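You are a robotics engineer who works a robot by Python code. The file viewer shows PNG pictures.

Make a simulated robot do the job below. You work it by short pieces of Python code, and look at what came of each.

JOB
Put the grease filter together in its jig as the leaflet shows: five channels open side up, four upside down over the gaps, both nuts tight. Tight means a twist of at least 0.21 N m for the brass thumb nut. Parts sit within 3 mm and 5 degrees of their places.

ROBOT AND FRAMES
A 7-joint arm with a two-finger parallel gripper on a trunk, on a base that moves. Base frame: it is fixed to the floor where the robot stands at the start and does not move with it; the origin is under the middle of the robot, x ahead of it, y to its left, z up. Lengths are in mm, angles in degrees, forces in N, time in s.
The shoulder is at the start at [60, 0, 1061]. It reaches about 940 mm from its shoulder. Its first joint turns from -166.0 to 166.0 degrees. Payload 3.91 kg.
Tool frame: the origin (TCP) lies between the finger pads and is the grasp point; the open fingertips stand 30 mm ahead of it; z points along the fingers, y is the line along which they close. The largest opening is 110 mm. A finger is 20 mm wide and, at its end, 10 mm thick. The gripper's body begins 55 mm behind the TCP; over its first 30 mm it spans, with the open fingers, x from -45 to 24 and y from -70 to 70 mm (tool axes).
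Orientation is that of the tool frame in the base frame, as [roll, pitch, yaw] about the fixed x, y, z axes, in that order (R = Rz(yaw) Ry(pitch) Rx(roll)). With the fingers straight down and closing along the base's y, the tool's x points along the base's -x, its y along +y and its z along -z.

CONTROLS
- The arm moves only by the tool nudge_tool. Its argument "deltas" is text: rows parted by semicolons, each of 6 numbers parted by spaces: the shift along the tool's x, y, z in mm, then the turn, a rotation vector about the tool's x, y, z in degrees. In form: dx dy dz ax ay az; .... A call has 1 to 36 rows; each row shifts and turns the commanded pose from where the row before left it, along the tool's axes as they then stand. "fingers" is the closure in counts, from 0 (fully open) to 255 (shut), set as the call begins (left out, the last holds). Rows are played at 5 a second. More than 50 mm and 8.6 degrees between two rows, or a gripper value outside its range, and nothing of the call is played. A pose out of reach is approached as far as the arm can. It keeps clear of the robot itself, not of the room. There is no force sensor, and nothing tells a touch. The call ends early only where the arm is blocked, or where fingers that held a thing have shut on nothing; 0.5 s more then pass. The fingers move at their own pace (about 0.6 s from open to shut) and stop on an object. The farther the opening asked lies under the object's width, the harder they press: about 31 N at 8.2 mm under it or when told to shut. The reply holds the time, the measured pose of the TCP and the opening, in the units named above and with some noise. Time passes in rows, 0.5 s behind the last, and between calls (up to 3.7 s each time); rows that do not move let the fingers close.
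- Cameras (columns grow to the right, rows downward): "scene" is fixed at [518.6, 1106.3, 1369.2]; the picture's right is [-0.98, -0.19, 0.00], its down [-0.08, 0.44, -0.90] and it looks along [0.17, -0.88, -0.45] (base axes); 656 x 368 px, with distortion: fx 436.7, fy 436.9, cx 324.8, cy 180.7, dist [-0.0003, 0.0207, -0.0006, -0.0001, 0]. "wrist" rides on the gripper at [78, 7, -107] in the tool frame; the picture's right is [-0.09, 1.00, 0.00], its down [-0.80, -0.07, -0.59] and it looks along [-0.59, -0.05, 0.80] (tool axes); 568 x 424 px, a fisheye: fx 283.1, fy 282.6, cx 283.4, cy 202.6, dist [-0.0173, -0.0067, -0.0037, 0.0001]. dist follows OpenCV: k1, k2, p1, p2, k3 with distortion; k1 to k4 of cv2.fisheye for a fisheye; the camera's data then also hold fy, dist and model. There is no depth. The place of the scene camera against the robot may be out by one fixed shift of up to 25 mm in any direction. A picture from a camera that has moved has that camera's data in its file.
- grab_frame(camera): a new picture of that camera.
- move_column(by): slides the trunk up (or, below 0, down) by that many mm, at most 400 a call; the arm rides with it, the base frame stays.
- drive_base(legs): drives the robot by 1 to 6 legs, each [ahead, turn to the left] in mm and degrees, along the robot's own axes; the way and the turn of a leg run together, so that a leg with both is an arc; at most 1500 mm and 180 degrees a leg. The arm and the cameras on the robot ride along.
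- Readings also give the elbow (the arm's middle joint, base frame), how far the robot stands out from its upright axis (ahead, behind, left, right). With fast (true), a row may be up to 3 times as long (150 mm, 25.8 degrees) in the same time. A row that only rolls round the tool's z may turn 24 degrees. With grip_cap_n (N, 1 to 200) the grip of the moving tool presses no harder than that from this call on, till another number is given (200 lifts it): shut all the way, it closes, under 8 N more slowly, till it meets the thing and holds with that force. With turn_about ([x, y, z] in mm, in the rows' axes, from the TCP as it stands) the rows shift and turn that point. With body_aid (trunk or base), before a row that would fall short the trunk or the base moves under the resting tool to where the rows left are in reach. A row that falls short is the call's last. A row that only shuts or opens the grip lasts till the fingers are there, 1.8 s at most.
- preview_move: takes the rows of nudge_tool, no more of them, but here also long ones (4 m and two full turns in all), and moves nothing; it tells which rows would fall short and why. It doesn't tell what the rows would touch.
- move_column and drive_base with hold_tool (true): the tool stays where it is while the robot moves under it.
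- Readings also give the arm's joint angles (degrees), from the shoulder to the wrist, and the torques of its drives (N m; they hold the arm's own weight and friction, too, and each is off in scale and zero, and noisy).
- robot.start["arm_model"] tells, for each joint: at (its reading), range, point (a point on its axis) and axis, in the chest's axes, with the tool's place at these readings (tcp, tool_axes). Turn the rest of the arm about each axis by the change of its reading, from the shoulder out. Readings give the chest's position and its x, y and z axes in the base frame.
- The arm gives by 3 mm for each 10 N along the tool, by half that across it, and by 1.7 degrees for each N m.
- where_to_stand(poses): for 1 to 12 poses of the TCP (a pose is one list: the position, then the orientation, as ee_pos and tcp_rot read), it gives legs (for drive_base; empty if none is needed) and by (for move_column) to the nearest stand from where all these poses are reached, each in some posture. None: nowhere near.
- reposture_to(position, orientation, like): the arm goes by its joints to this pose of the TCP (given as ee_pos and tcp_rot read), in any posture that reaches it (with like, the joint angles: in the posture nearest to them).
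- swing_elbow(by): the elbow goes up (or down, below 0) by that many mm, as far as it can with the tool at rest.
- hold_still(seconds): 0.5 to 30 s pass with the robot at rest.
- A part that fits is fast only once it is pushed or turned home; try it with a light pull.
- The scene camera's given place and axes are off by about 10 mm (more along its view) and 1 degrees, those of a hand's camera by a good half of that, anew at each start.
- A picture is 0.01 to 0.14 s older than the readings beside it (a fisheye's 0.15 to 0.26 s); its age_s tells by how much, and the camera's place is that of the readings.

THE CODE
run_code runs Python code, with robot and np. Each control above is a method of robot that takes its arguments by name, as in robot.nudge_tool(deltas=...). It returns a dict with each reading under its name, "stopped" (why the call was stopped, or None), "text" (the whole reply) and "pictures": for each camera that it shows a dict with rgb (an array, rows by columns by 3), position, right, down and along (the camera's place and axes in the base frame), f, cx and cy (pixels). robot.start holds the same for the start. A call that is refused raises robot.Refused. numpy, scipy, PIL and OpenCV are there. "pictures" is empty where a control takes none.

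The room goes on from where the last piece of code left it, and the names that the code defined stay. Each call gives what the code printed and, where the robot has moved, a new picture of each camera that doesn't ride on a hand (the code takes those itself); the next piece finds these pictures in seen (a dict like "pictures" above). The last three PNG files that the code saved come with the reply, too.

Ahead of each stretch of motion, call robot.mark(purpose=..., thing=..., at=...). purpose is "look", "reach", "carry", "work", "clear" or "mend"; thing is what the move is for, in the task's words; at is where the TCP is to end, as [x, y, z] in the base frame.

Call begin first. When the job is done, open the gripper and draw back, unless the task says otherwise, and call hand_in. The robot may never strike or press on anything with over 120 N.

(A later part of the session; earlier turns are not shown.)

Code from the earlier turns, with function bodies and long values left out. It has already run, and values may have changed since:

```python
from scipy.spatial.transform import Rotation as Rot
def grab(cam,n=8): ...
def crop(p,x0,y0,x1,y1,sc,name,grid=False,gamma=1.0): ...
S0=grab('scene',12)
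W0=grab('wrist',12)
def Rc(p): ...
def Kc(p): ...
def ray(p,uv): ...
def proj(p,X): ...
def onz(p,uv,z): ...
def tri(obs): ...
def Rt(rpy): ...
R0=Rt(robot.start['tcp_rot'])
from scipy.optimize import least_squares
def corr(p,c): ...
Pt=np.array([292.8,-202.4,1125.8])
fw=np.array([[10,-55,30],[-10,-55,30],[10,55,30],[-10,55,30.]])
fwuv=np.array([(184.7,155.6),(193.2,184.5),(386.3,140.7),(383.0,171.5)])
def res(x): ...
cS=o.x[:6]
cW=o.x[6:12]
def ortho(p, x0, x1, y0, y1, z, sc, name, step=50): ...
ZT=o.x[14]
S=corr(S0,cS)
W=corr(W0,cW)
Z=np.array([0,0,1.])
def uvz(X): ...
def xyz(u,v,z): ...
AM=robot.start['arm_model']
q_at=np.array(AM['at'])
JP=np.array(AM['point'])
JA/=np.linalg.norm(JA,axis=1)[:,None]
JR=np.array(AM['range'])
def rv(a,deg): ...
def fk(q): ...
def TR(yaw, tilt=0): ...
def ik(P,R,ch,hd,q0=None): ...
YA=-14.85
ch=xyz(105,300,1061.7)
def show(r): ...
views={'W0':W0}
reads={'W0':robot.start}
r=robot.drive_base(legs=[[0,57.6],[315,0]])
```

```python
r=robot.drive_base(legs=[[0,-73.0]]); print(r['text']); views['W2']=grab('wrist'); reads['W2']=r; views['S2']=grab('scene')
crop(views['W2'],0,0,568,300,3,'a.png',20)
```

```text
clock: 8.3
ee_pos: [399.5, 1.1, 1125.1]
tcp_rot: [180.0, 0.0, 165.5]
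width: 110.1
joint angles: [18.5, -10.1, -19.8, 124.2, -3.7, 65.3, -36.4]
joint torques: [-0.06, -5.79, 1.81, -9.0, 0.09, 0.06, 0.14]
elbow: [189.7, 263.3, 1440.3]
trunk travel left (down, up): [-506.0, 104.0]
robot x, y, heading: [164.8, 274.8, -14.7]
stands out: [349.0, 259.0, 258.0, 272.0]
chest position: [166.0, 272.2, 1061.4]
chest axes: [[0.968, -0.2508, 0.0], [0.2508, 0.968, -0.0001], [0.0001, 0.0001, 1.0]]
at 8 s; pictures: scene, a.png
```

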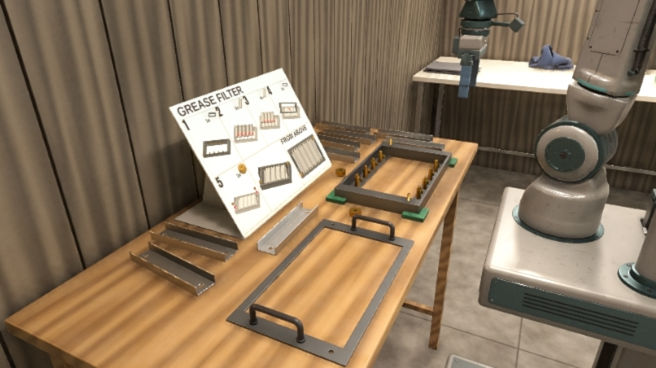

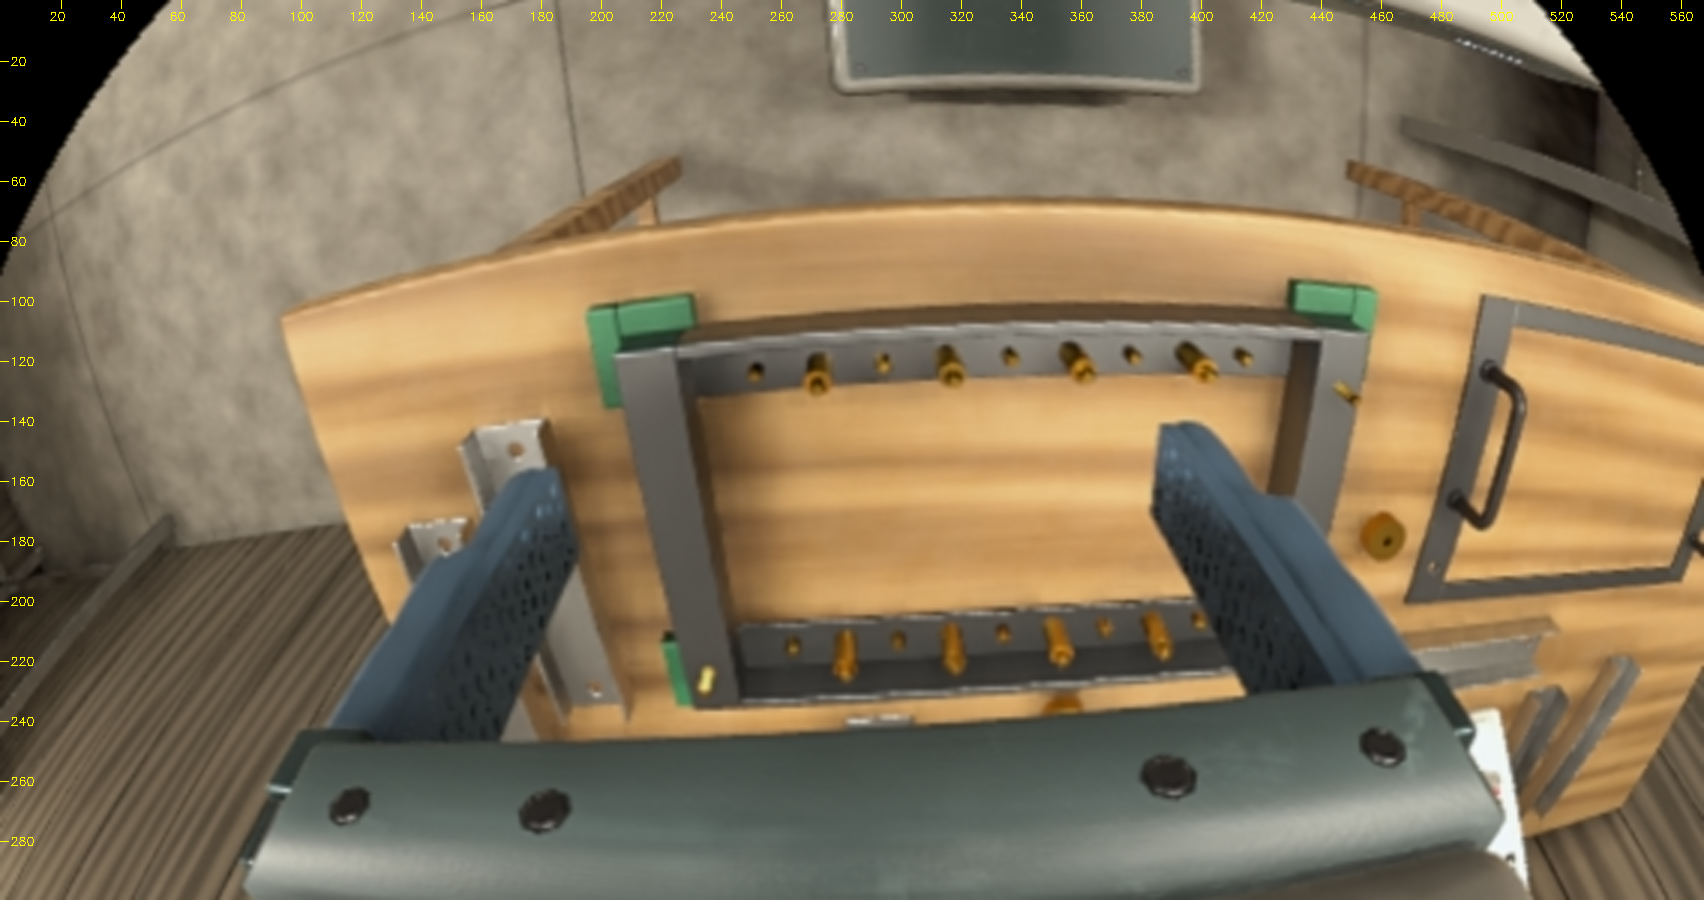

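```python
crop(views['W2'],85,90,305,245,8,'a.png',10)
crop(views['W2'],290,85,470,245,9,'b.png',10)
crop(views['W2'],430,85,568,285,8,'c.png',10)
for k in ('W0','W1','W2'):
    p=views[k]; r=reads[k]; R=Rt(r['tcp_rot']); print(R.T@(p['position']-r['ee_pos']),Rot.from_matrix(R.T@Rc(p)).as_rotvec(degrees=True))
```

```text
[  76.31    5.86 -107.99] [-27.55 -30.18  91.31]
[  76.      6.27 -107.28] [-27.8  -30.23  91.56]
[  78.65    8.58 -106.6 ] [-27.48 -30.11  91.55]
at 8 s; pictures: a.png, b.png, c.png
```

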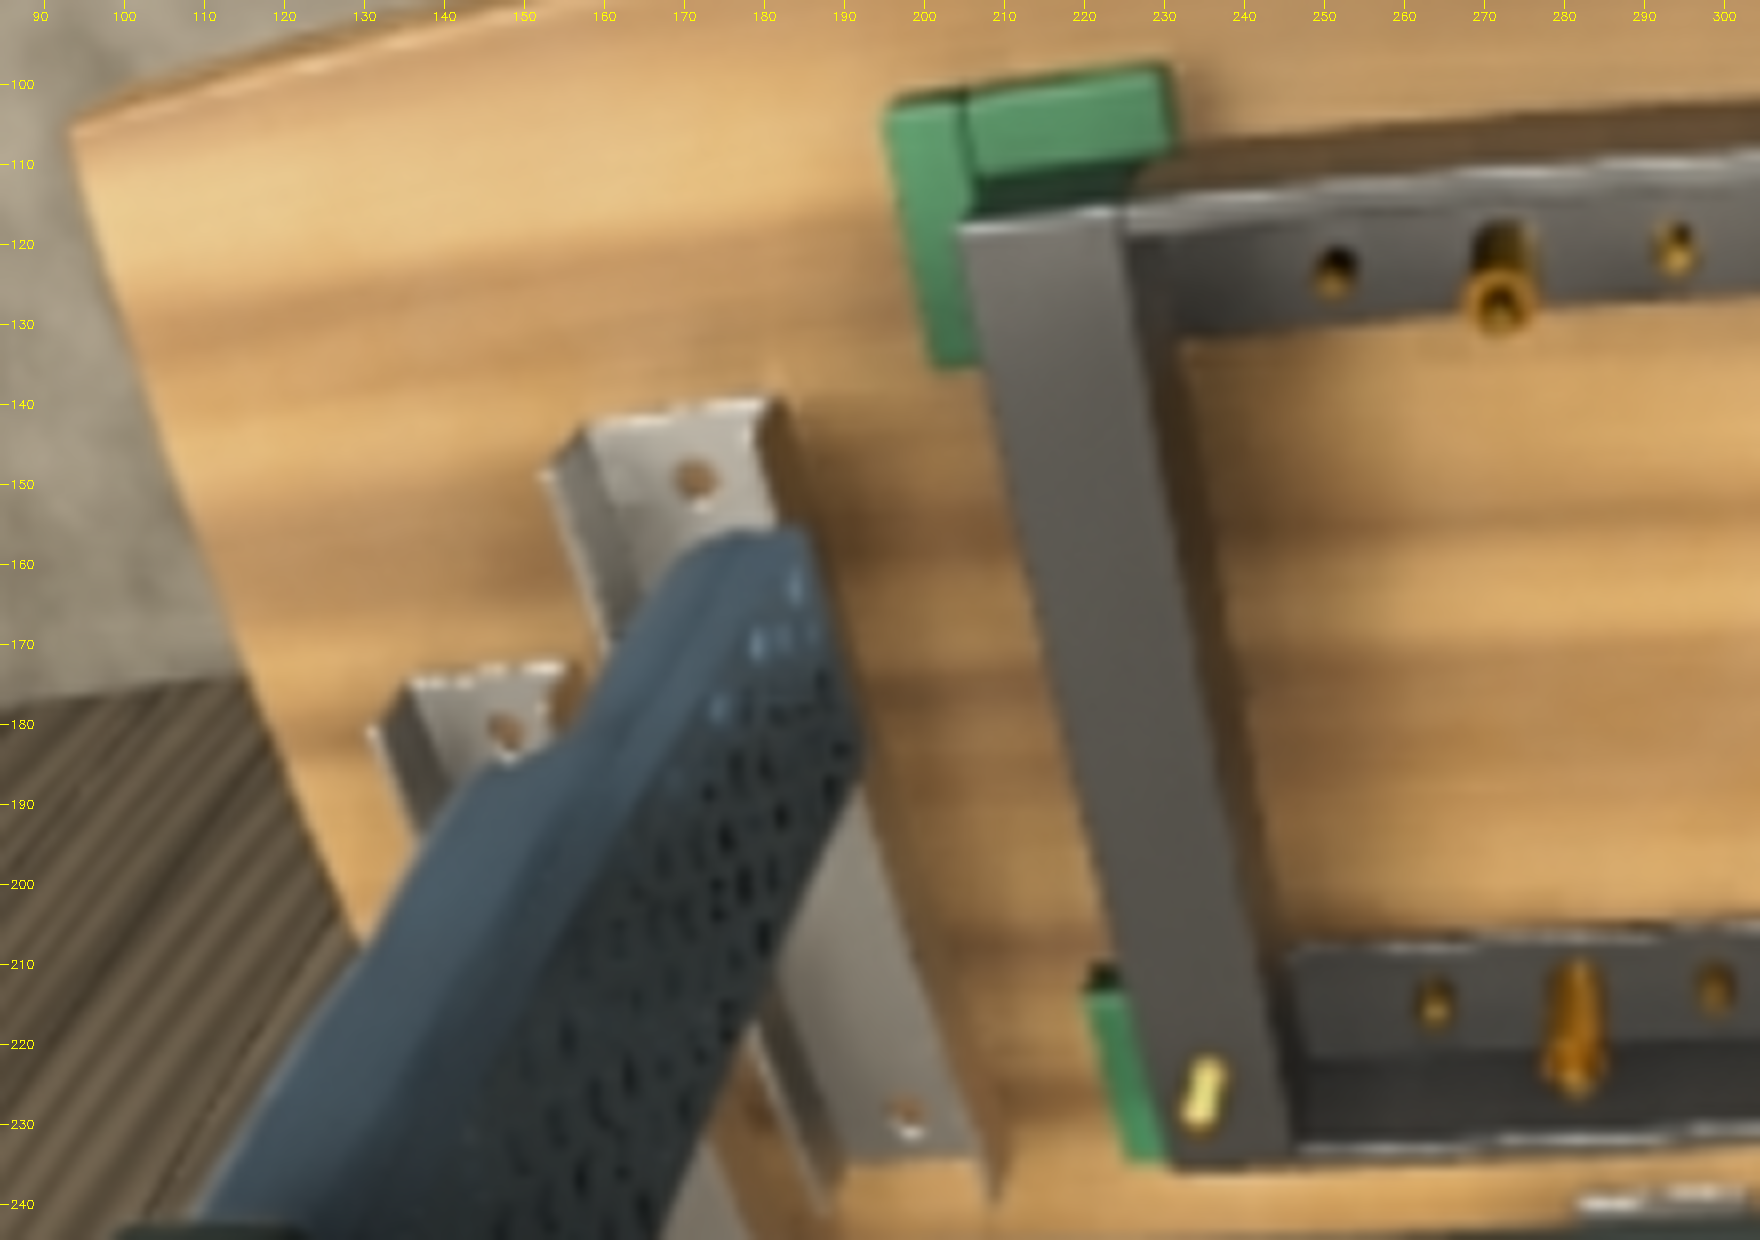

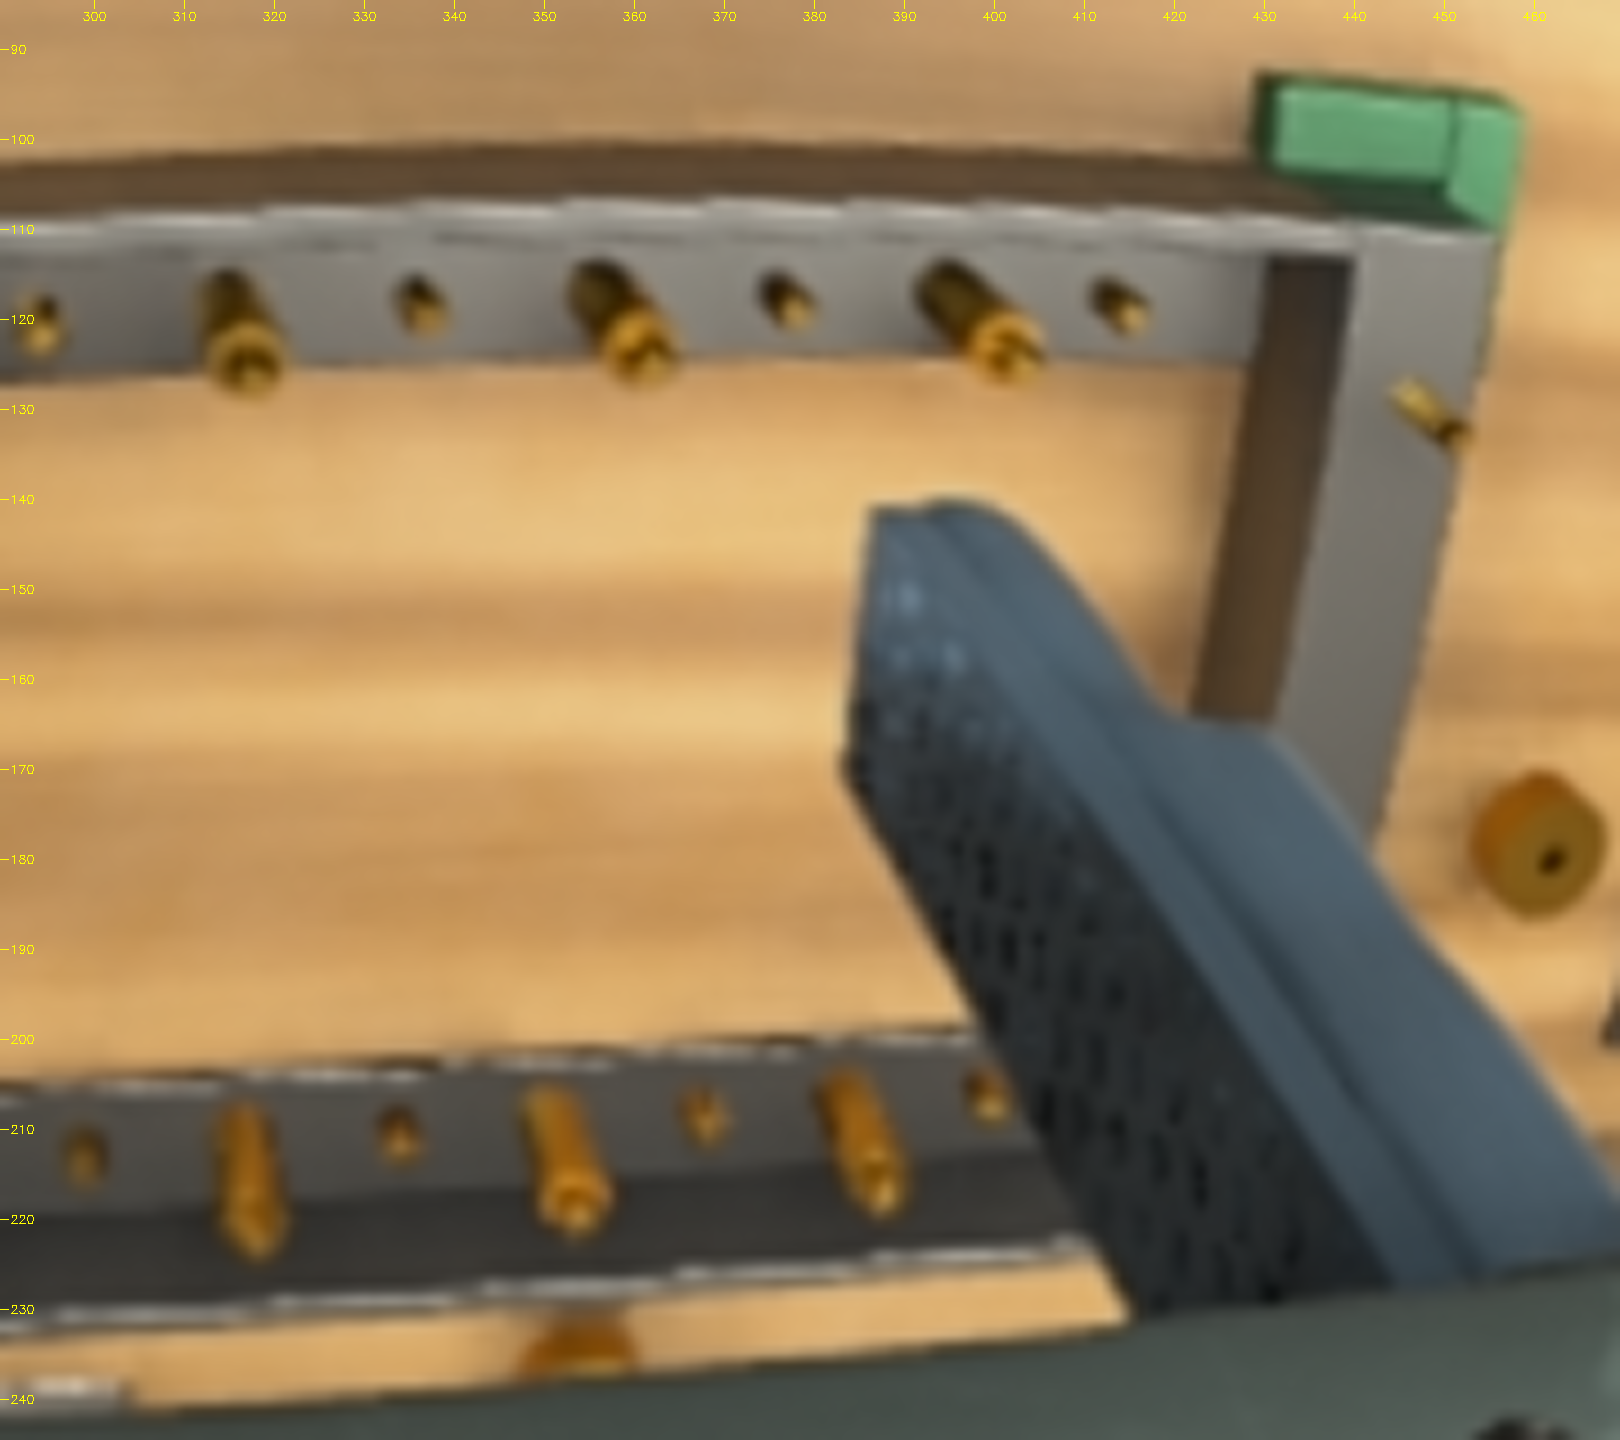

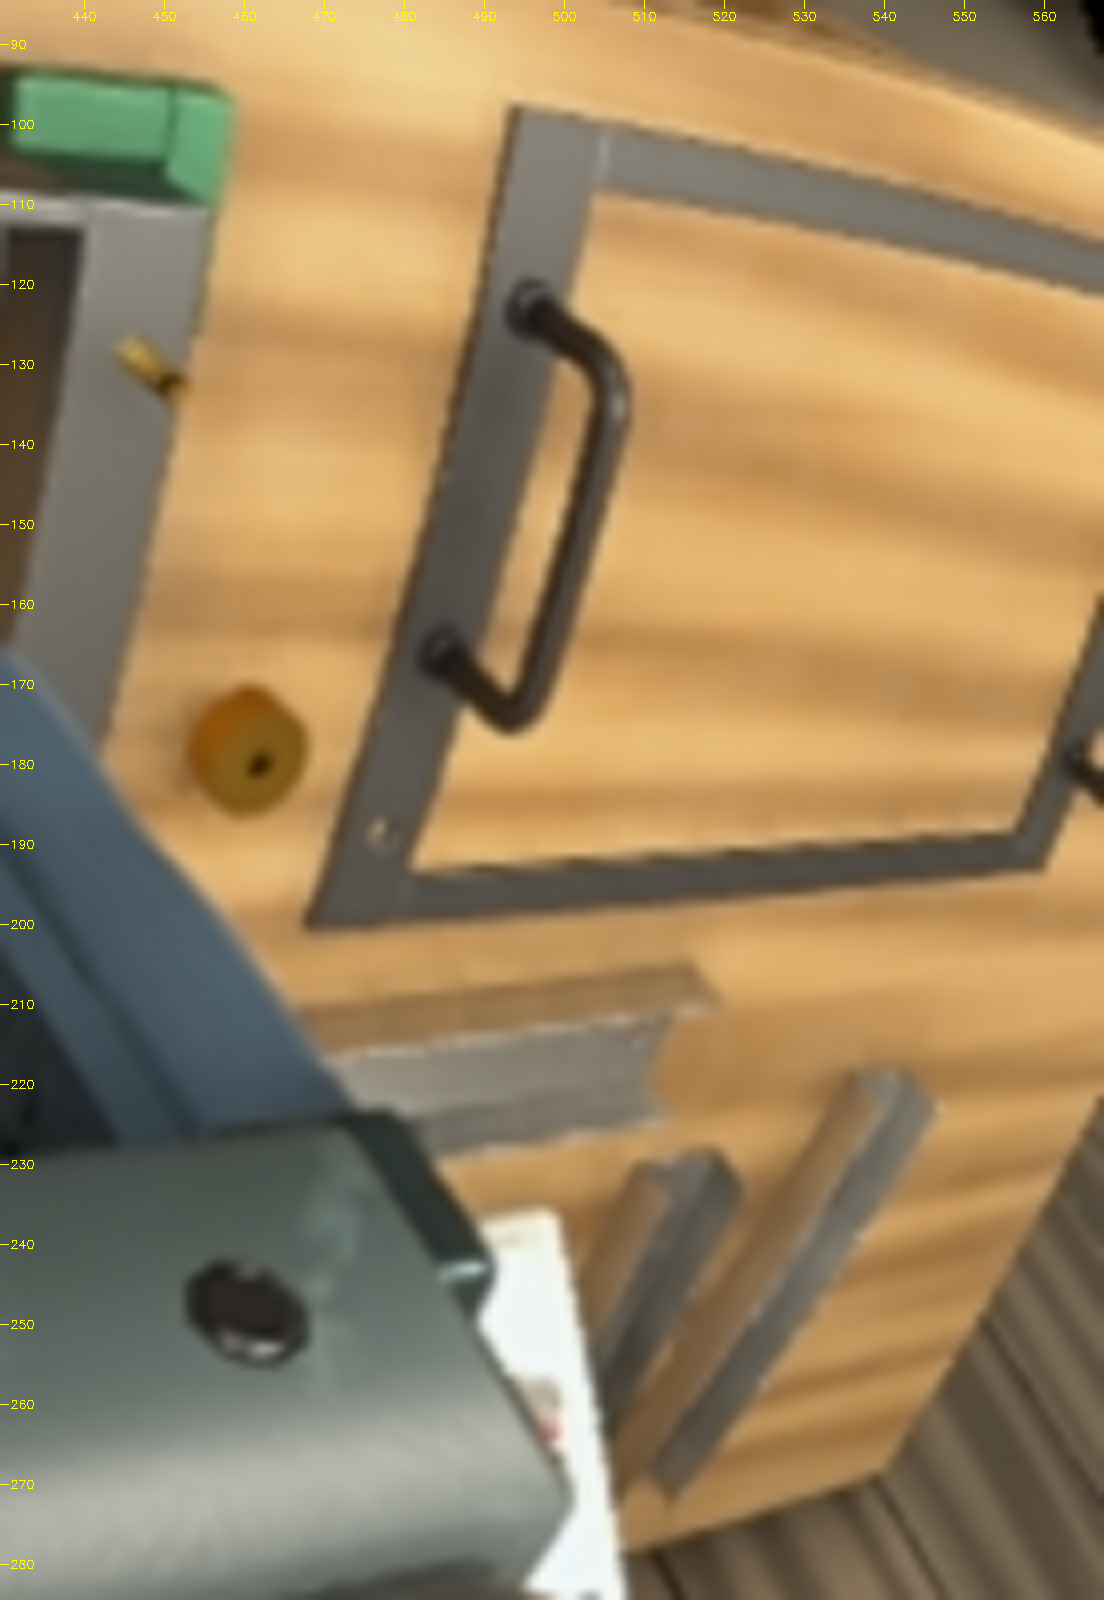

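```python
def fkw(r):
    p,R,_=fk(np.array(r['joint angles'])); C=np.array(r['chest axes']).T; return np.array(r['chest position'])+C@p,C@R
for k in ('W0','W1','W2'):
    p=views[k]; P,R=fkw(reads[k]); print(P,reads[k]['ee_pos'],R.T@(p['position']-P),Rot.from_matrix(R.T@Rc(p)).as_rotvec(degrees=True), p['position'])
views['S0']=S0
OBS={}
def ob(view,x0,y0,sc,**kw):
    for k,(X,Y) in kw.items(): OBS.setdefault(k,{})[view]=np.array([x0+X/sc-.5,y0+Y/sc-.5])
ob('S0',305,110,9,tc=(1556,303),fNR=(1320,385),fNL=(1027,862),fFL=(265,706),nut1=(453,904),nut2=(322,538),stL=(934,750),stR=(771,258),
   qN3=(1025,682),qN2=(1085,597),qN1=(1136,520),qN0=(1183,449),qF3=(469,572),qF2=(546,497),qF1=(615,430),qF0=(681,367))
ob('S0',215,200,8,lNR=(1593,328),lFR=(872,151),lFL=(87,958),lNL=(1043,1328),lhL=(929,1212),lhR=(944,193),liNR=(1505,370),liFR=(874,213),liNL=(1025,1183),Gh0=(738,96),Gh1=(443,385))
ob('W0',210,85,8,tc=(113,110),fNR=(1179,602),Ah0=(713,705),Bh0=(361,875))
ob('W0',420,150,8,fNL=(725,375),stL=(682,512),lNR=(885,316),lFL=(997,874),liNR=(904,381),liFR=(617,821),qN3=(484,420),qN2=(317,379))
ob('W1',40,0,8,nut1=(665,444),lNR=(1559,229),lFR=(581,784),lhR=(714,771),liNR=(1534,421),liFR=(700,866),Gh0=(400,844),qF3=(136,58),fFL=(228,455))
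ob('W1',70,160,7,Gh1=(489,161),lhL=(1621,466),lNL=(1748,476),liNL=(1652,408))
ob('W2',85,90,8,tc=(68,130),fNR=(958,228),fFR=(1173,1174),Ah0=(696,483),Ah1=(907,1116),Bh0=(506,737),stR=(1198,1118),qN0=(1499,321),qF0=(1577,1089),pN0=(1332,286),pN1=(1677,264),pF0=(1436,1014),pF1=(1716,997),fiNR=(1122,236),fiFR=(1292,1144))
ob('W2',290,85,9,fNL=(1503,233),nut1=(1552,860),stL=(1460,438),qN1=(252,383),qN2=(648,369),qN3=(1019,367),qF1=(259,1247),qF2=(580,1223),qF3=(884,1203),pN2=(429,320),pN3=(797,315),pN4=(1134,321),pF2=(402,1152),pF3=(709,1131),pF4=(992,1111),fiNL=(1355,259))
ob('W2',430,85,8,lNR=(514,105),lFR=(304,932),lFL=(1044,869),lhR=(380,831),liNR=(593,191),liFR=(410,877))
views['S1']['fix']=1
FS=[('W0',[-10,-55,30],(493.2,70.1)),('W0',[-10,63,30],(499.7,79)),('W0',[10,63,30],(507.3,79.3))]
TCAM=np.array([78,7,-107.]); RCAM=Rot.from_rotvec([-27.6,-30.17,91.5],degrees=True).as_matrix()
def toolof(p):
    R=Rc(p)@RCAM.T; return p['position']-R@TCAM,R
def runba(verbose=True):
    global cS,cW,PT,VC
    nm=[k for k in OBS if len(OBS[k])>1]; wv=sorted({v for k in nm for v in OBS[k] if v[0]=='W'})
    idx={v:[i for i,k in enumerate(nm) if v in OBS[k]] for v in wv+['S0']}
    uv={v:np.array([OBS[nm[i]][v] for i in idx[v]]) for v in idx}
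    groups=[[i for i,k in enumerate(nm) if k.startswith(g)] for g in ('f','l','q','p','st')]+[[i for i,k in enumerate(nm) if k[1]=='h' and k[0].isupper()]]
    n0=12+6*len(wv)
    def res(x):
        X=x[n0:].reshape(-1,3); s=corr(S0,x[:6]); r=[x[:3]/15,x[3:6]/0.7,x[6:9]/4,x[9:12]/0.4]
        r.append((proj(s,X[idx['S0']])-uv['S0']).ravel()/0.35)
        for j,v in enumerate(wv):
            e=x[12+6*j:18+6*j]; r+= [e[:3]/SIGP,e[3:]/SIGR]
            r.append((proj(corr(corr(views[v],x[6:12]),e),X[idx[v]])-uv[v]).ravel()/0.35)
        P,R=toolof(W0); r.append((proj(corr(W0,x[6:12]),P+fw@R.T)-fwuv).ravel()/1.0)
        for v,t,u in FS:
            P,R=toolof(views[v]); r.append((proj(s,P+R@np.array(t))[0]-u)/0.6)
        for g in groups:
            if len(g)>1: r.append((X[g,2]-X[g,2].mean())/0.2)
        return np.concatenate(r)
    X0=np.array([tri([(corr(views[v],cS if v[0]=='S' else cW),u) for v,u in OBS[k].items()])[0] for k in nm])
    o=least_squares(res,np.r_[cS,cW,np.zeros(6*len(wv)),X0.ravel()],loss='soft_l1',f_scale=2)
    cS=o.x[:6]; cW=o.x[6:12]; PT=dict(zip(nm,o.x[n0:].reshape(-1,3))); VC={v:corr(corr(views[v],cW),o.x[12+6*j:18+6*j]) for j,v in enumerate(wv)}; VC['S0']=corr(S0,cS)
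    print('cost',o.cost,len(o.fun)-len(o.x),cS,cW); print(dict(zip(wv,o.x[12:n0].reshape(-1,6))))
    if verbose:
        for k in nm: print(k,uvz(PT[k]),{v:round(float(np.linalg.norm(proj(VC[v],PT[k])[0]-u)),1) for v,u in OBS[k].items()})
SIGP=0.5;SIGR=0.08
runba()
```

```text
[ 292.56 -202.23 1125.52] [292.0, -202.0, 1125.3] [  76.97    5.96 -107.7 ] [-27.67 -30.16  91.41] [ 215.7 -196.2 1233.3]
[ 491.25  417.3  1125.95] [491.4, 415.9, 1125.1] [  76.84    5.36 -106.62] [-27.67 -30.11  91.51] [ 446.6  354.4 1232.5]
[ 399.18    2.63 1125.24] [399.5, 1.1, 1125.1] [  77.82    7.03 -106.56] [-27.44 -30.01  91.47] [ 325.5   29.1 1231.7]
cost 38.24974104783284 102 [-9.48  1.35 14.19  0.66 -0.49  0.29] [-2.18  3.34  4.   -0.13  0.35 -0.17]
{'W0': array([ 0.14, -0.35, -0.13,  0.06, -0.02,  0.05]), 'W1': array([ 0.08, -0.05, -0.13,  0.04,  0.  ,  0.01]), 'W2': array([-0.06,  0.69, -0.2 , -0.13,  0.04, -0.06])}
tc [ 376.4  -196.8   856.88] {'S0': 0.5, 'W0': 0.2, 'W2': 0.1}
fNR [422.    -1.55 889.29] {'S0': 0.2, 'W0': 0.3, 'W2': 0.3}
fNL [422.   346.07 889.38] {'S0': 0.6, 'W0': 0.5, 'W2': 0.5}
fFL [627.94 344.86 889.28] {'S0': 0.4, 'W1': 0.2}
nut1 [551.26 399.37 875.36] {'S0': 0.2, 'W1': 0.2, 'W2': 0.2}
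stL [450.54 332.1  908.57] {'S0': 0.1, 'W0': 0.3, 'W2': 0.2}
stR [597.94  11.7  908.51] {'S0': 0.7, 'W2': 0.4}
qN3 [445.8  258.48 895.78] {'S0': 0.2, 'W0': 0.2, 'W2': 0.2}
qN2 [445.3  200.33 895.83] {'S0': 0.1, 'W0': 0.2, 'W2': 0.2}
qN1 [445.52 142.74 895.83] {'S0': 0.2, 'W2': 0.1}
qN0 [445.2   84.98 895.82] {'S0': 0.2, 'W2': 0.0}
qF3 [606.2  258.49 895.75] {'S0': 0.3, 'W1': 0.9, 'W2': 0.6}
qF2 [605.15 199.89 895.82] {'S0': 0.3, 'W2': 0.1}
qF1 [605.37 142.48 895.81] {'S0': 0.1, 'W2': 0.0}
qF0 [605.59  84.61 895.83] {'S0': 0.3, 'W2': 0.2}
lNR [402.24 442.89 861.7 ] {'S0': 0.4, 'W0': 0.0, 'W1': 0.3, 'W2': 0.3}
lFR [609.81 442.4  861.72] {'S0': 0.4, 'W1': 0.3, 'W2': 0.3}
lFL [611.   790.9  861.73] {'S0': 0.1, 'W0': 0.1, 'W2': 0.2}
lNL [403.44 791.14 861.77] {'S0': 0.1, 'W1': 0.2}
lhL [432.39 776.39 861.76] {'S0': 0.0, 'W1': 0.0}
lhR [581.48 455.67 861.8 ] {'S0': 0.4, 'W1': 0.4, 'W2': 0.2}
liNR [418.37 471.2  861.77] {'S0': 0.3, 'W0': 0.4, 'W1': 0.0, 'W2': 0.1}
liFR [594.64 470.72 861.78] {'S0': 0.4, 'W0': 0.9, 'W1': 0.6, 'W2': 0.3}
liNL [419.44 762.11 861.68] {'S0': 0.2, 'W1': 0.3}
Gh0 [658.24 429.44 860.43] {'S0': 0.1, 'W1': 0.1}
Gh1 [656.12 589.94 860.45] {'S0': 0.1, 'W1': 0.0}
Ah0 [474.34 -73.22 860.46] {'W0': 0.1, 'W2': 0.1}
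Bh0 [ 525.61 -134.47  860.46] {'W0': 0.1, 'W2': 0.2}
at 8 s; pictures: none, as the robot has not moved
```

```python
ZT=859.0
def meas(r,p=None):
    Ps=[np.array(r['ee_pos'])]; Rs=[Rt(r['tcp_rot'])]; w=[1.]
    a,b=fkw(r); Ps.append(a); Rs.append(b); w.append(1.5)
    if p is not None: a,b=toolof(p); Ps.append(a); Rs.append(b); w.append(1.)
    return np.average(Ps,0,w),Rot.from_matrix(Rs).mean(w).as_matrix()
CP,CR=meas(reads['W2'],views['W2']); LOG=[]
def cnt(w): return int(round(255*(1-w/110)))
def tip(u,v,h,R): return (xyz(u,v,ZT+h)-30*R[:,2],R)
def plan(wps,vmax=45,amax=8.0,blend=25,acc=18,start=None,vend=None):
    P=[(start or (CP,CR))[0]]+[w[0] for w in wps]; Rs=[(start or (CP,CR))[1]]+[w[1] for w in wps]
    k=vmax/amax; pp=[P[0]]; qq=[Rot.from_matrix(Rs[0]).as_quat()]
    for i in range(len(wps)):
        w=Rot.from_matrix(Rs[i].T@Rs[i+1]).as_rotvec(); L=max(np.linalg.norm(P[i+1]-P[i]),np.degrees(np.linalg.norm(w))*k); n=max(1,int(np.ceil(L)))
        for t in np.arange(1,n+1)/n:
            pp.append(P[i]+(P[i+1]-P[i])*t); q=Rot.from_matrix(Rs[i]@Rot.from_rotvec(w*t).as_matrix()).as_quat(); qq.append(q if q@qq[-1]>0 else -q)
    A=np.c_[pp,qq]; b=min(blend,len(A)-1)
    if b>0 and len(wps)>1:
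        E=np.r_[2*A[0]-A[b:0:-1],A,2*A[-1]-A[-2:-b-2:-1]]; A=np.array([np.convolve(E[:,j],np.ones(2*b+1)/(2*b+1),'valid') for j in range(7)]).T
    rr=Rot.from_quat(A[:,3:]); ds=np.maximum(np.linalg.norm(np.diff(A[:,:3],axis=0),axis=1),np.degrees((rr[:-1].inv()*rr[1:]).magnitude())*k); s=np.r_[0,np.cumsum(ds+1e-9)]
    n=1; ve=vend or acc
    while True:
        i=np.arange(n); v=np.minimum(vmax,np.minimum(acc*(i+.7),ve*(n-i-.3)))
        if v.sum()>=s[-1]: break
        n+=1
    t=np.cumsum(v)/v.sum()*s[-1]; B=np.array([np.interp(t,s,A[:,j]) for j in range(7)]).T
    out=[(x[:3],Rot.from_quat(x[3:]).as_matrix()) for x in B]; out[-1]=(P[-1],Rs[-1]); return out
def rows(poses,start=None):
    p,R=start or (CP,CR); o=[]
    for a,b in poses:
        o.append(' '.join('%.3f'%x for x in np.r_[R.T@(a-p),Rot.from_matrix(R.T@b).as_rotvec(degrees=True)])); p,R=a,b
    return '; '.join(o)
def play(poses,**kw):
    global CP,CR,last
    for i in range(0,len(poses),36):
        ch=poses[i:i+36]; r=robot.nudge_tool(deltas=rows(ch),**kw); last=r; CP,CR=ch[-1]; P,R=meas(r); LOG.append((CP,CR,r))
        print('t %.1f tip'%r['clock'],uvz(P+30*R[:,2])-[0,0,ZT],'err',uvz(P-CP),uvz(Rot.from_matrix(R@CR.T).as_rotvec(degrees=True)),'w',r['width'],'q',np.round(r['joint angles']).astype(int),'tq',r['joint torques'],'ch',r['chest position'][2])
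        if r['stopped']:
            print(r['text']); CP,CR=P,R; raise RuntimeError('stopped')
    return r
def go(wps,w=None,cap=None,**kw):
    k={}
    if w is not None: k['fingers']=cnt(w)
    if cap is not None: k['grip_cap_n']=cap
    return play(plan(wps,**kw),**k)
def grip(w,cap=None):
    k={'fingers':cnt(w)}
    if cap is not None: k['grip_cap_n']=cap
    return play([(CP,CR)],**k)
CMD={}
def snap(n=8):
    k='W%d'%len([v for v in views if v[0]=='W']); p=grab('wrist',n); P,R=meas(last,p); p['raw']=toolof(p)
    p['position']=P+R@TCAM; p['right'],p['down'],p['along']=(R@RCAM).T
    views[k]=p; reads[k]=last; CMD[k]=(CP,CR); VC[k]=corr(p,cW); print(k); return k
a0=uvz(PT['Ah0']); a1=uvz(onz(VC['W2'],OBS['Ah1']['W2'],860.5)[0]); print(a0,a1)
d=(a1-a0)/np.linalg.norm(a1-a0); yw=np.degrees(np.arctan2(d[1],d[0])); g=(a0+a1)/2+25*d; print(g,yw)
R=TR(YA+yw); T=tip(g[0],g[1],60,R)
robot.mark(purpose='reach',thing='first channel',at=list(tip(g[0],g[1],7,R)[0]))
go([tip(g[0]-10,g[1]+10,100,R),T],w=52); k=snap(); crop(views[k],0,0,568,260,3,'a.png',20);
```

```text
[474.34 -73.22 860.46] [635.04 -70.8  860.5 ]
[579.69 -71.63 860.49] 0.8636464118563334
t 10.7 tip [579.92 -71.66  57.67] err [ 0.28  0.07 -2.33] [-0.18  0.08  0.08] w 52.3 q [ 29  40 -18  88  14  54 -53] tq [-0.19, -23.33, -0.94, -7.73, 0.15, 0.01, 0.09] ch 1061.4
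W3
at 11 s; pictures: scene, a.png
```

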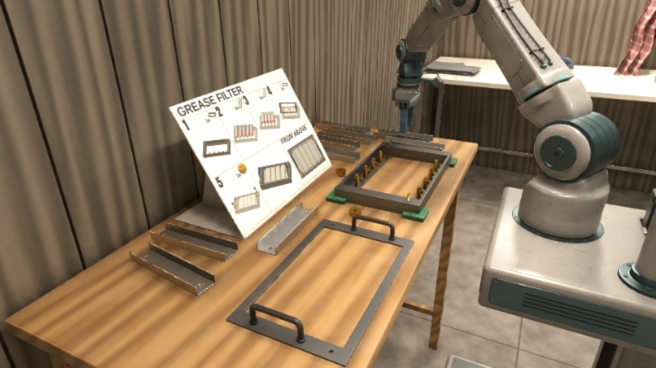

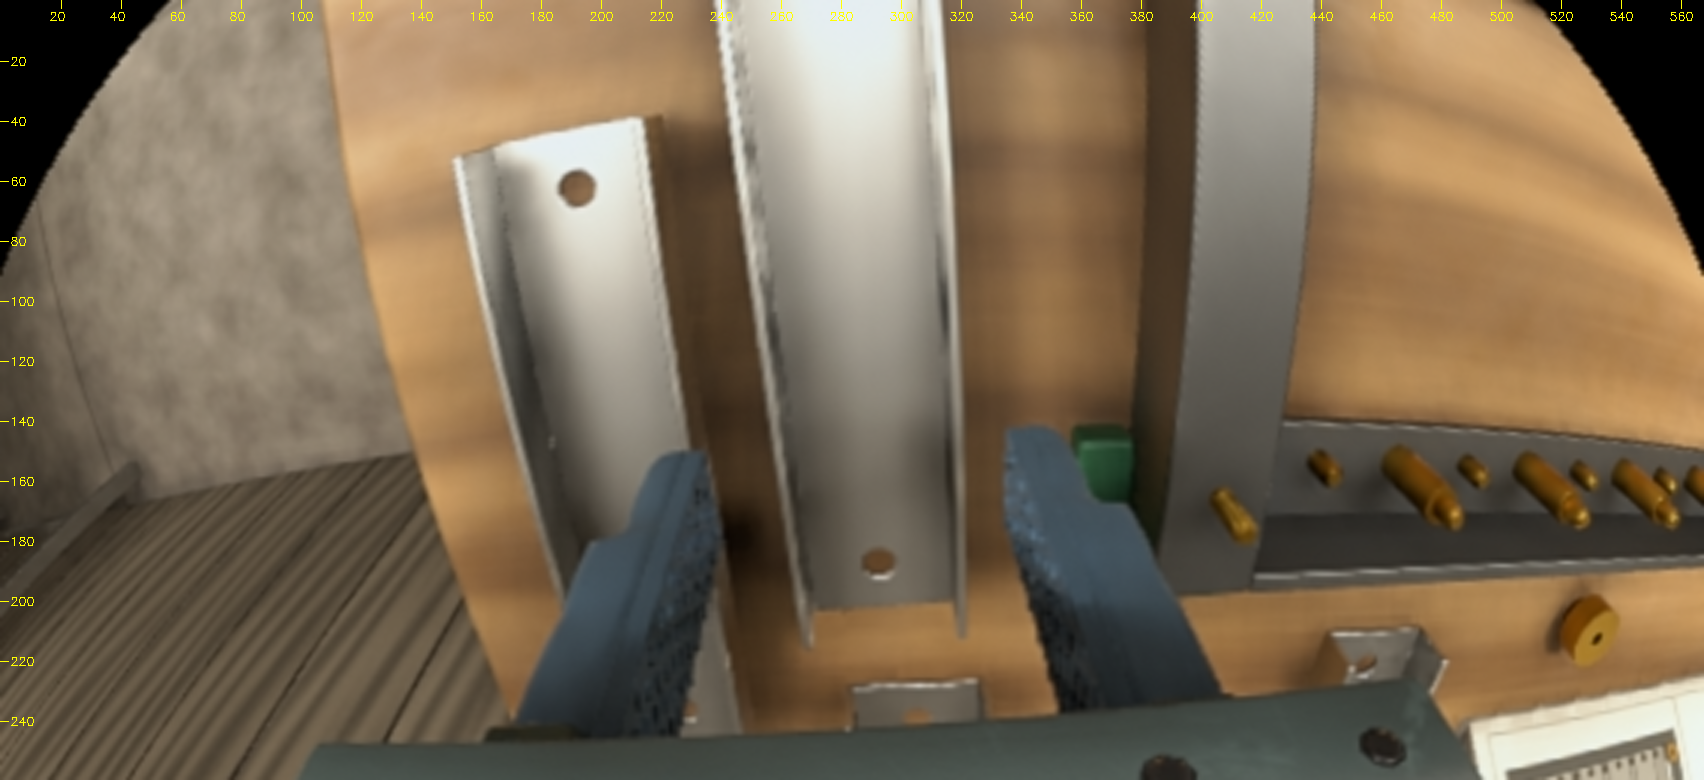

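```python
crop(views['W3'],380,130,568,250,9,'a.png',10)
crop(views['W3'],210,130,380,250,9,'b.png',10)
crop(views['W3'],140,25,240,100,9,'c.png',10)
for n in ('Bh0','stR','qF0','qF1','qF2'): print(n,proj(VC['W3'],PT[n]))
print(proj(VC['W3'],xyz(*a1)))
print(last['ee_pos'],fkw(last)[0],views['W3']['raw'][0],CP)
```

```text
Bh0 [[188.28  62.41]]
stR [[416.7  176.05]]
qF0 [[486.17 174.14]]
qF1 [[529.04 173.66]]
qF2 [[559.16 173.69]]
[[290.44 188.42]]
[542.4, -218.0, 946.6] [ 542.16 -217.68  946.72] [ 542.37 -217.73  947.11] [ 541.97 -217.81  949.  ]
at 11 s; pictures: a.png, b.png, c.png
```

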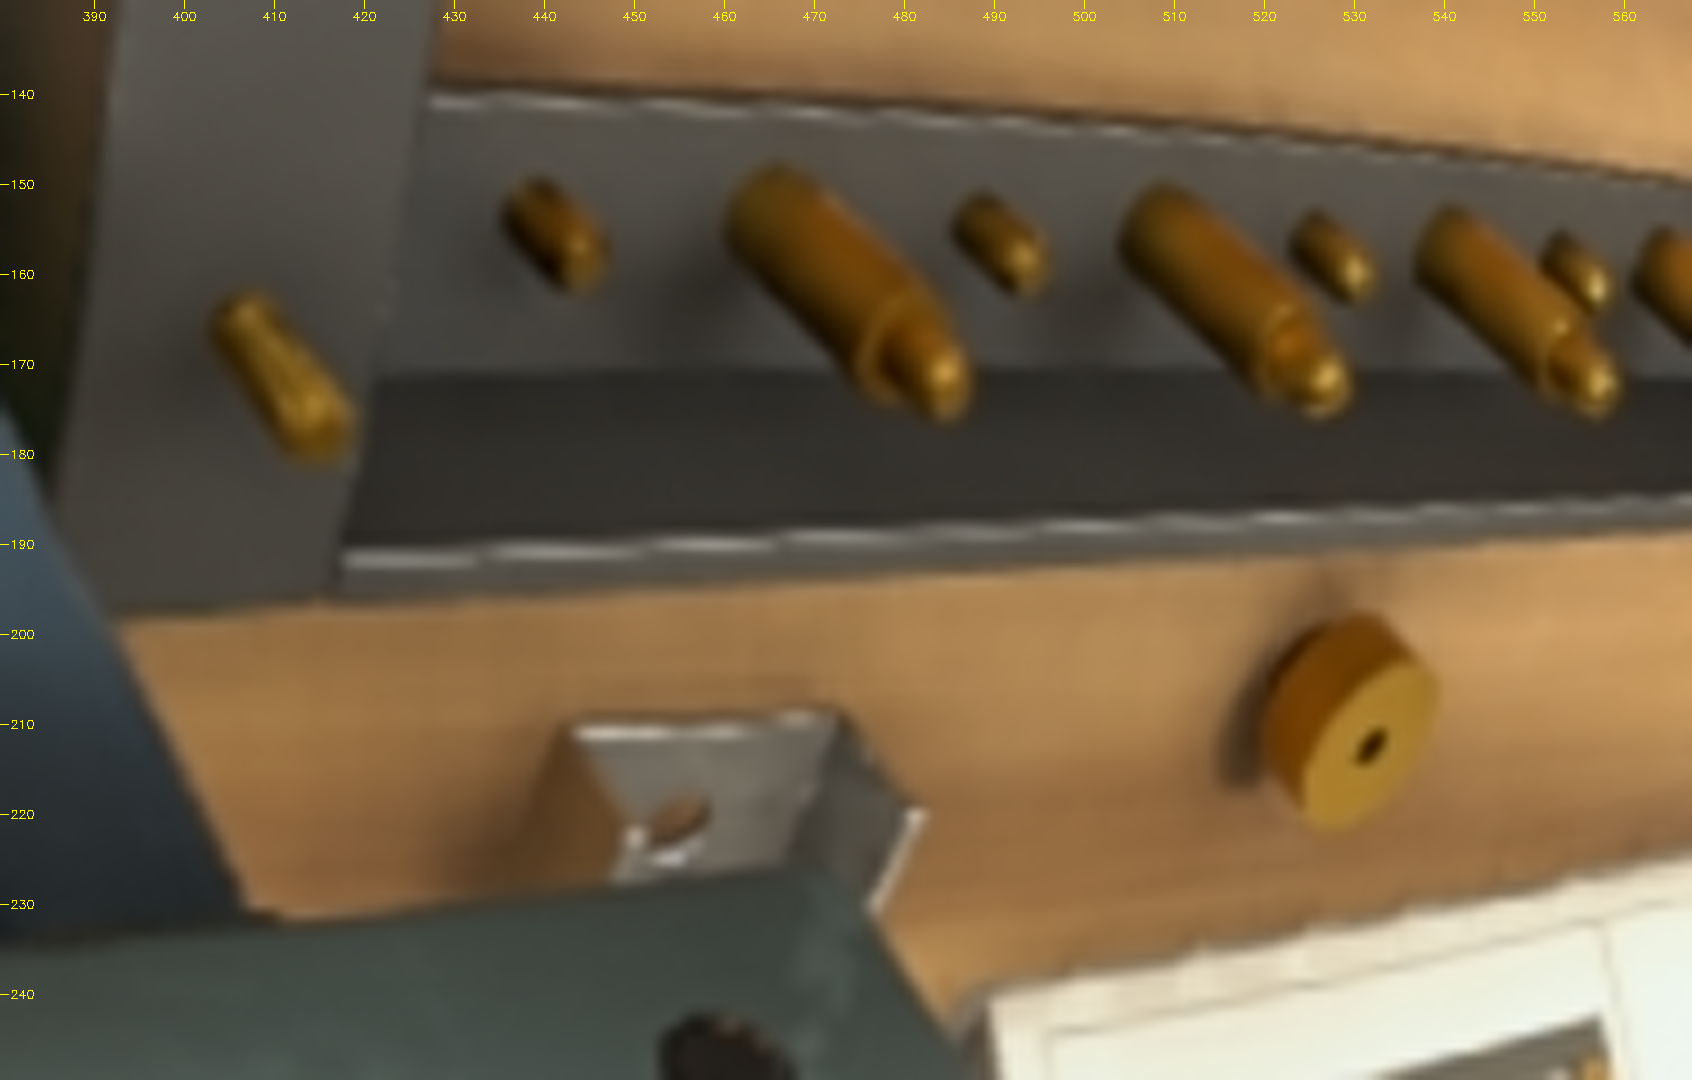

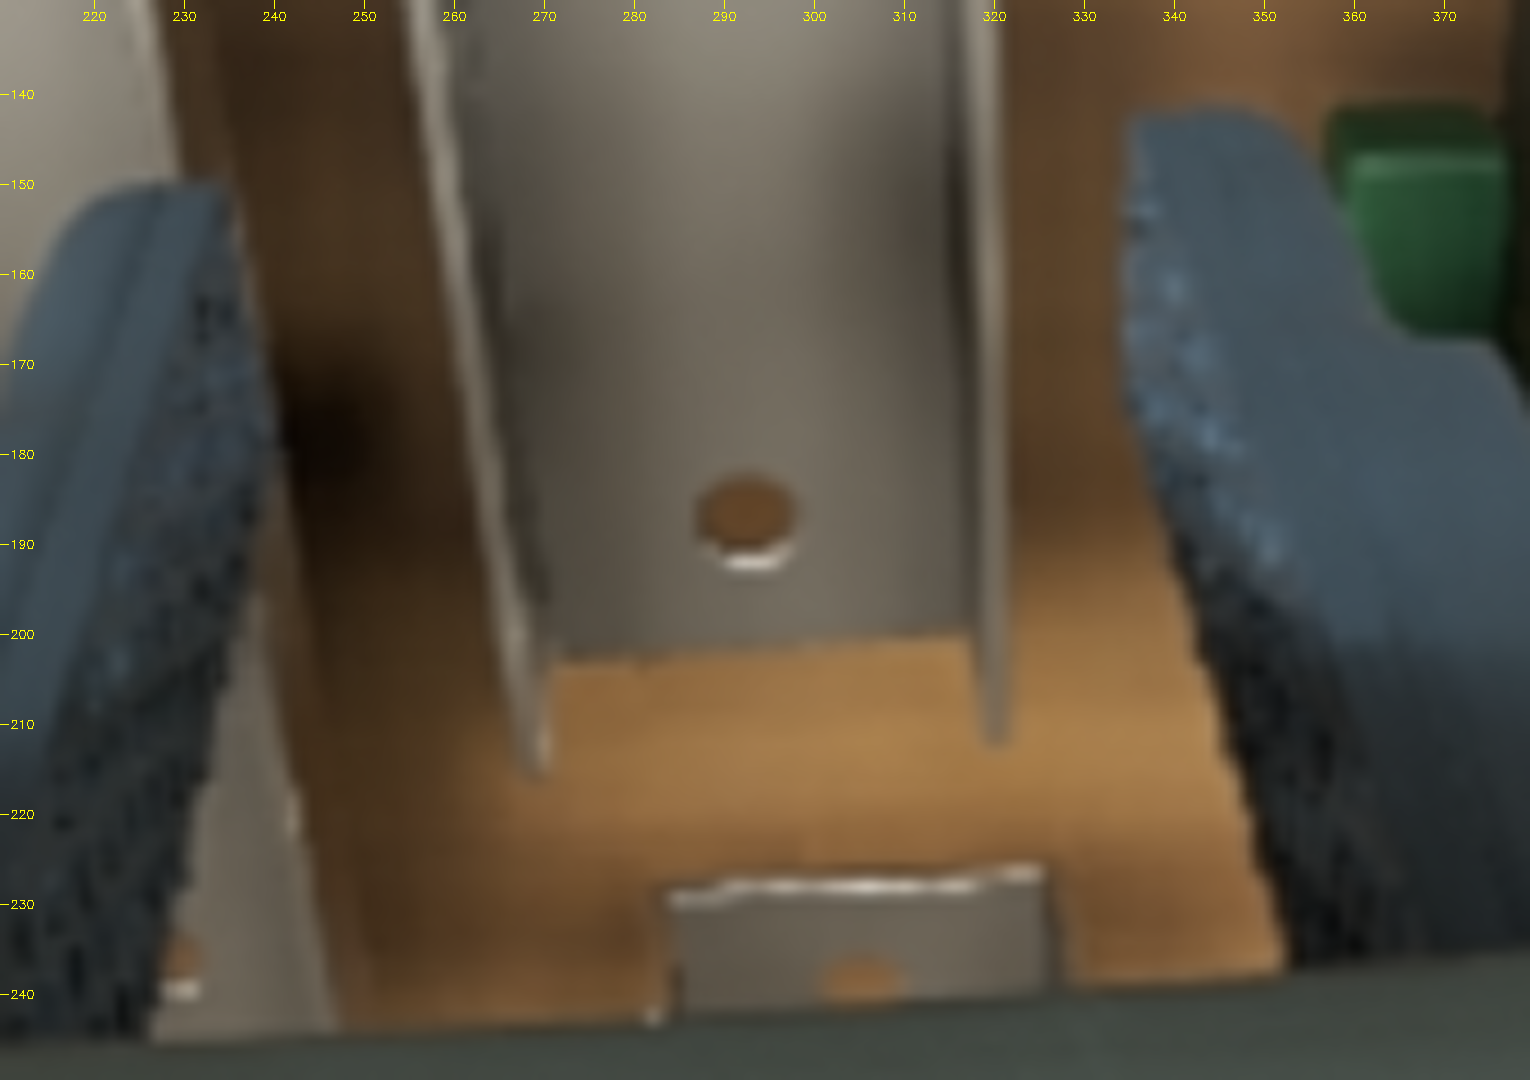

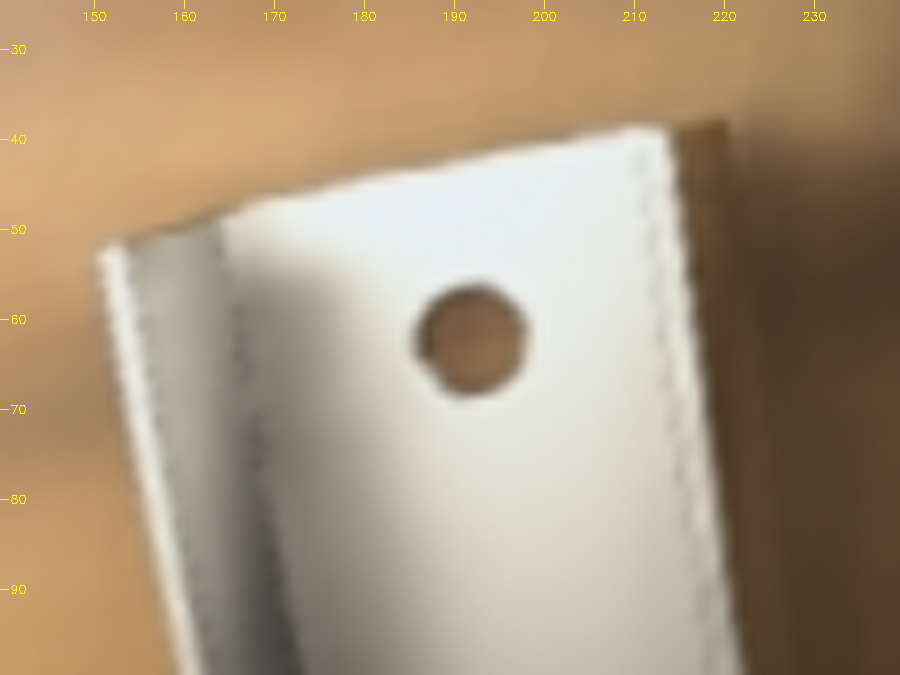

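```python
ob('W3',380,130,9,fFR=(113,625),fiFR=(343,556),nut2=(1372,747),Ch0=(679,822),stR=(328,436),qF0=(957,398),qF1=(1338,396),qF2=(1608,398),pF0=(590,271),pF1=(1034,276),pF2=(1364,283),pF3=(1604,297))
ob('W3',210,130,9,Ah1=(747,515),Eh0=(863,985))
ob('W3',140,25,9,Bh0=(472,340))
runba()
print(uvz(onz(VC['W3'],[OBS['Ch0']['W3'],OBS['Eh0']['W3']],PT['Ah0'][2])))
def tcam(): return corr({**W0,'position':TCAM,'right':RCAM[:,0],'down':RCAM[:,1],'along':RCAM[:,2]},cW)
TC=tcam(); print(TC['position']); print(proj(TC,fw)-fwuv); print(proj(TC,[[10,-26.15,30],[-10,-26.15,30],[10,26.15,30],[-10,26.15,30]]))
```

```text
cost 70.5004757188161 127 [-8.84  1.81 11.9   0.62 -0.56  0.21] [-2.7   3.4   4.26 -0.13  0.51 -0.22]
{'W0': array([ 0.31, -0.3 ,  0.32,  0.06, -0.06,  0.04]), 'W1': array([ 0.35,  0.14, -0.07, -0.  ,  0.04,  0.01]), 'W2': array([ 0.05,  0.62, -0.06, -0.11,  0.04, -0.07]), 'W3': array([-0.81,  0.07, -0.64,  0.01,  0.01,  0.  ])}
tc [ 377.2  -196.47  856.07] {'S0': 0.6, 'W0': 0.2, 'W2': 0.2}
fNR [422.18  -1.05 889.32] {'S0': 0.3, 'W0': 0.4, 'W2': 0.3}
fNL [421.59 346.72 889.41] {'S0': 0.3, 'W0': 0.6, 'W2': 0.4}
fFL [627.32 346.83 889.33] {'S0': 0.6, 'W1': 0.3}
nut1 [551.12 400.75 874.77] {'S0': 0.2, 'W1': 0.2, 'W2': 0.3}
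nut2 [672.73 211.83 873.57] {'S0': 0.2, 'W3': 0.1}
stL [450.48 333.3  907.53] {'S0': 0.3, 'W0': 0.4, 'W2': 0.1}
stR [599.99  11.64 907.38] {'S0': 0.3, 'W2': 1.0, 'W3': 0.2}
qN3 [445.85 259.42 894.8 ] {'S0': 0.2, 'W0': 0.1, 'W2': 0.2}
qN2 [445.48 201.1  894.85] {'S0': 0.2, 'W0': 0.4, 'W2': 0.2}
qN1 [445.82 143.27 894.82] {'S0': 0.3, 'W2': 0.1}
qN0 [445.61  85.4  894.81] {'S0': 0.2, 'W2': 0.0}
qF3 [606.59 259.71 894.74] {'S0': 0.4, 'W1': 1.0, 'W2': 0.5}
qF2 [605.63 200.72 894.77] {'S0': 0.3, 'W2': 0.2, 'W3': 0.2}
qF1 [605.79 143.1  894.75] {'S0': 0.1, 'W2': 0.2, 'W3': 0.3}
qF0 [605.85  85.19 894.77] {'S0': 0.2, 'W2': 0.5, 'W3': 0.2}
lNR [401.83 443.92 861.24] {'S0': 0.4, 'W0': 0.1, 'W1': 0.2, 'W2': 0.3}
lFR [609.51 443.99 861.25] {'S0': 0.4, 'W1': 0.2, 'W2': 0.3}
lFL [610.07 793.12 861.29] {'S0': 0.1, 'W0': 0.1, 'W2': 0.1}
lNL [402.35 792.76 861.31] {'S0': 0.1, 'W1': 0.2}
lhL [431.37 778.04 861.29] {'S0': 0.0, 'W1': 0.0}
lhR [581.16 457.19 861.33] {'S0': 0.4, 'W1': 0.4, 'W2': 0.2}
liNR [417.93 472.31 861.31] {'S0': 0.4, 'W0': 0.3, 'W1': 0.1, 'W2': 0.0}
liFR [594.29 472.28 861.31] {'S0': 0.5, 'W0': 0.9, 'W1': 0.6, 'W2': 0.3}
liNL [418.44 763.71 861.22] {'S0': 0.2, 'W1': 0.3}
Gh0 [658.   431.14 859.74] {'S0': 0.1, 'W1': 0.1}
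Gh1 [655.67 591.72 859.76] {'S0': 0.1, 'W1': 0.1}
Ah0 [474.92 -72.61 859.77] {'W0': 0.1, 'W2': 0.1}
Bh0 [ 526.1  -133.22  859.76] {'W0': 0.3, 'W2': 0.4, 'W3': 0.2}
fFR [629.43   4.64 889.49] {'W2': 3.4, 'W3': 0.4}
Ah1 [634.25 -69.65 859.76] {'W2': 0.6, 'W3': 0.2}
pF0 [606.42  56.51 870.54] {'W2': 0.5, 'W3': 0.2}
pF1 [606.24 114.32 870.54] {'W2': 0.5, 'W3': 0.3}
fiFR [623.45  25.49 889.4 ] {'W2': 0.5, 'W3': 0.2}
pF2 [605.95 172.42 870.56] {'W2': 0.2, 'W3': 0.1}
pF3 [606.   230.74 870.52] {'W2': 0.2, 'W3': 0.2}
[[684.85  98.76 859.77]
 [693.92 -60.05 859.77]]
[  72.99    3.85 -105.6 ]
[[ 0.94 -0.78]
 [ 0.86  0.19]
 [-1.   -0.4 ]
 [-1.08  0.17]]
[[235.58 149.28]
 [241.37 180.67]
 [333.84 142.1 ]
 [333.46 174.27]]
at 11 s; pictures: none, as the robot has not moved
```

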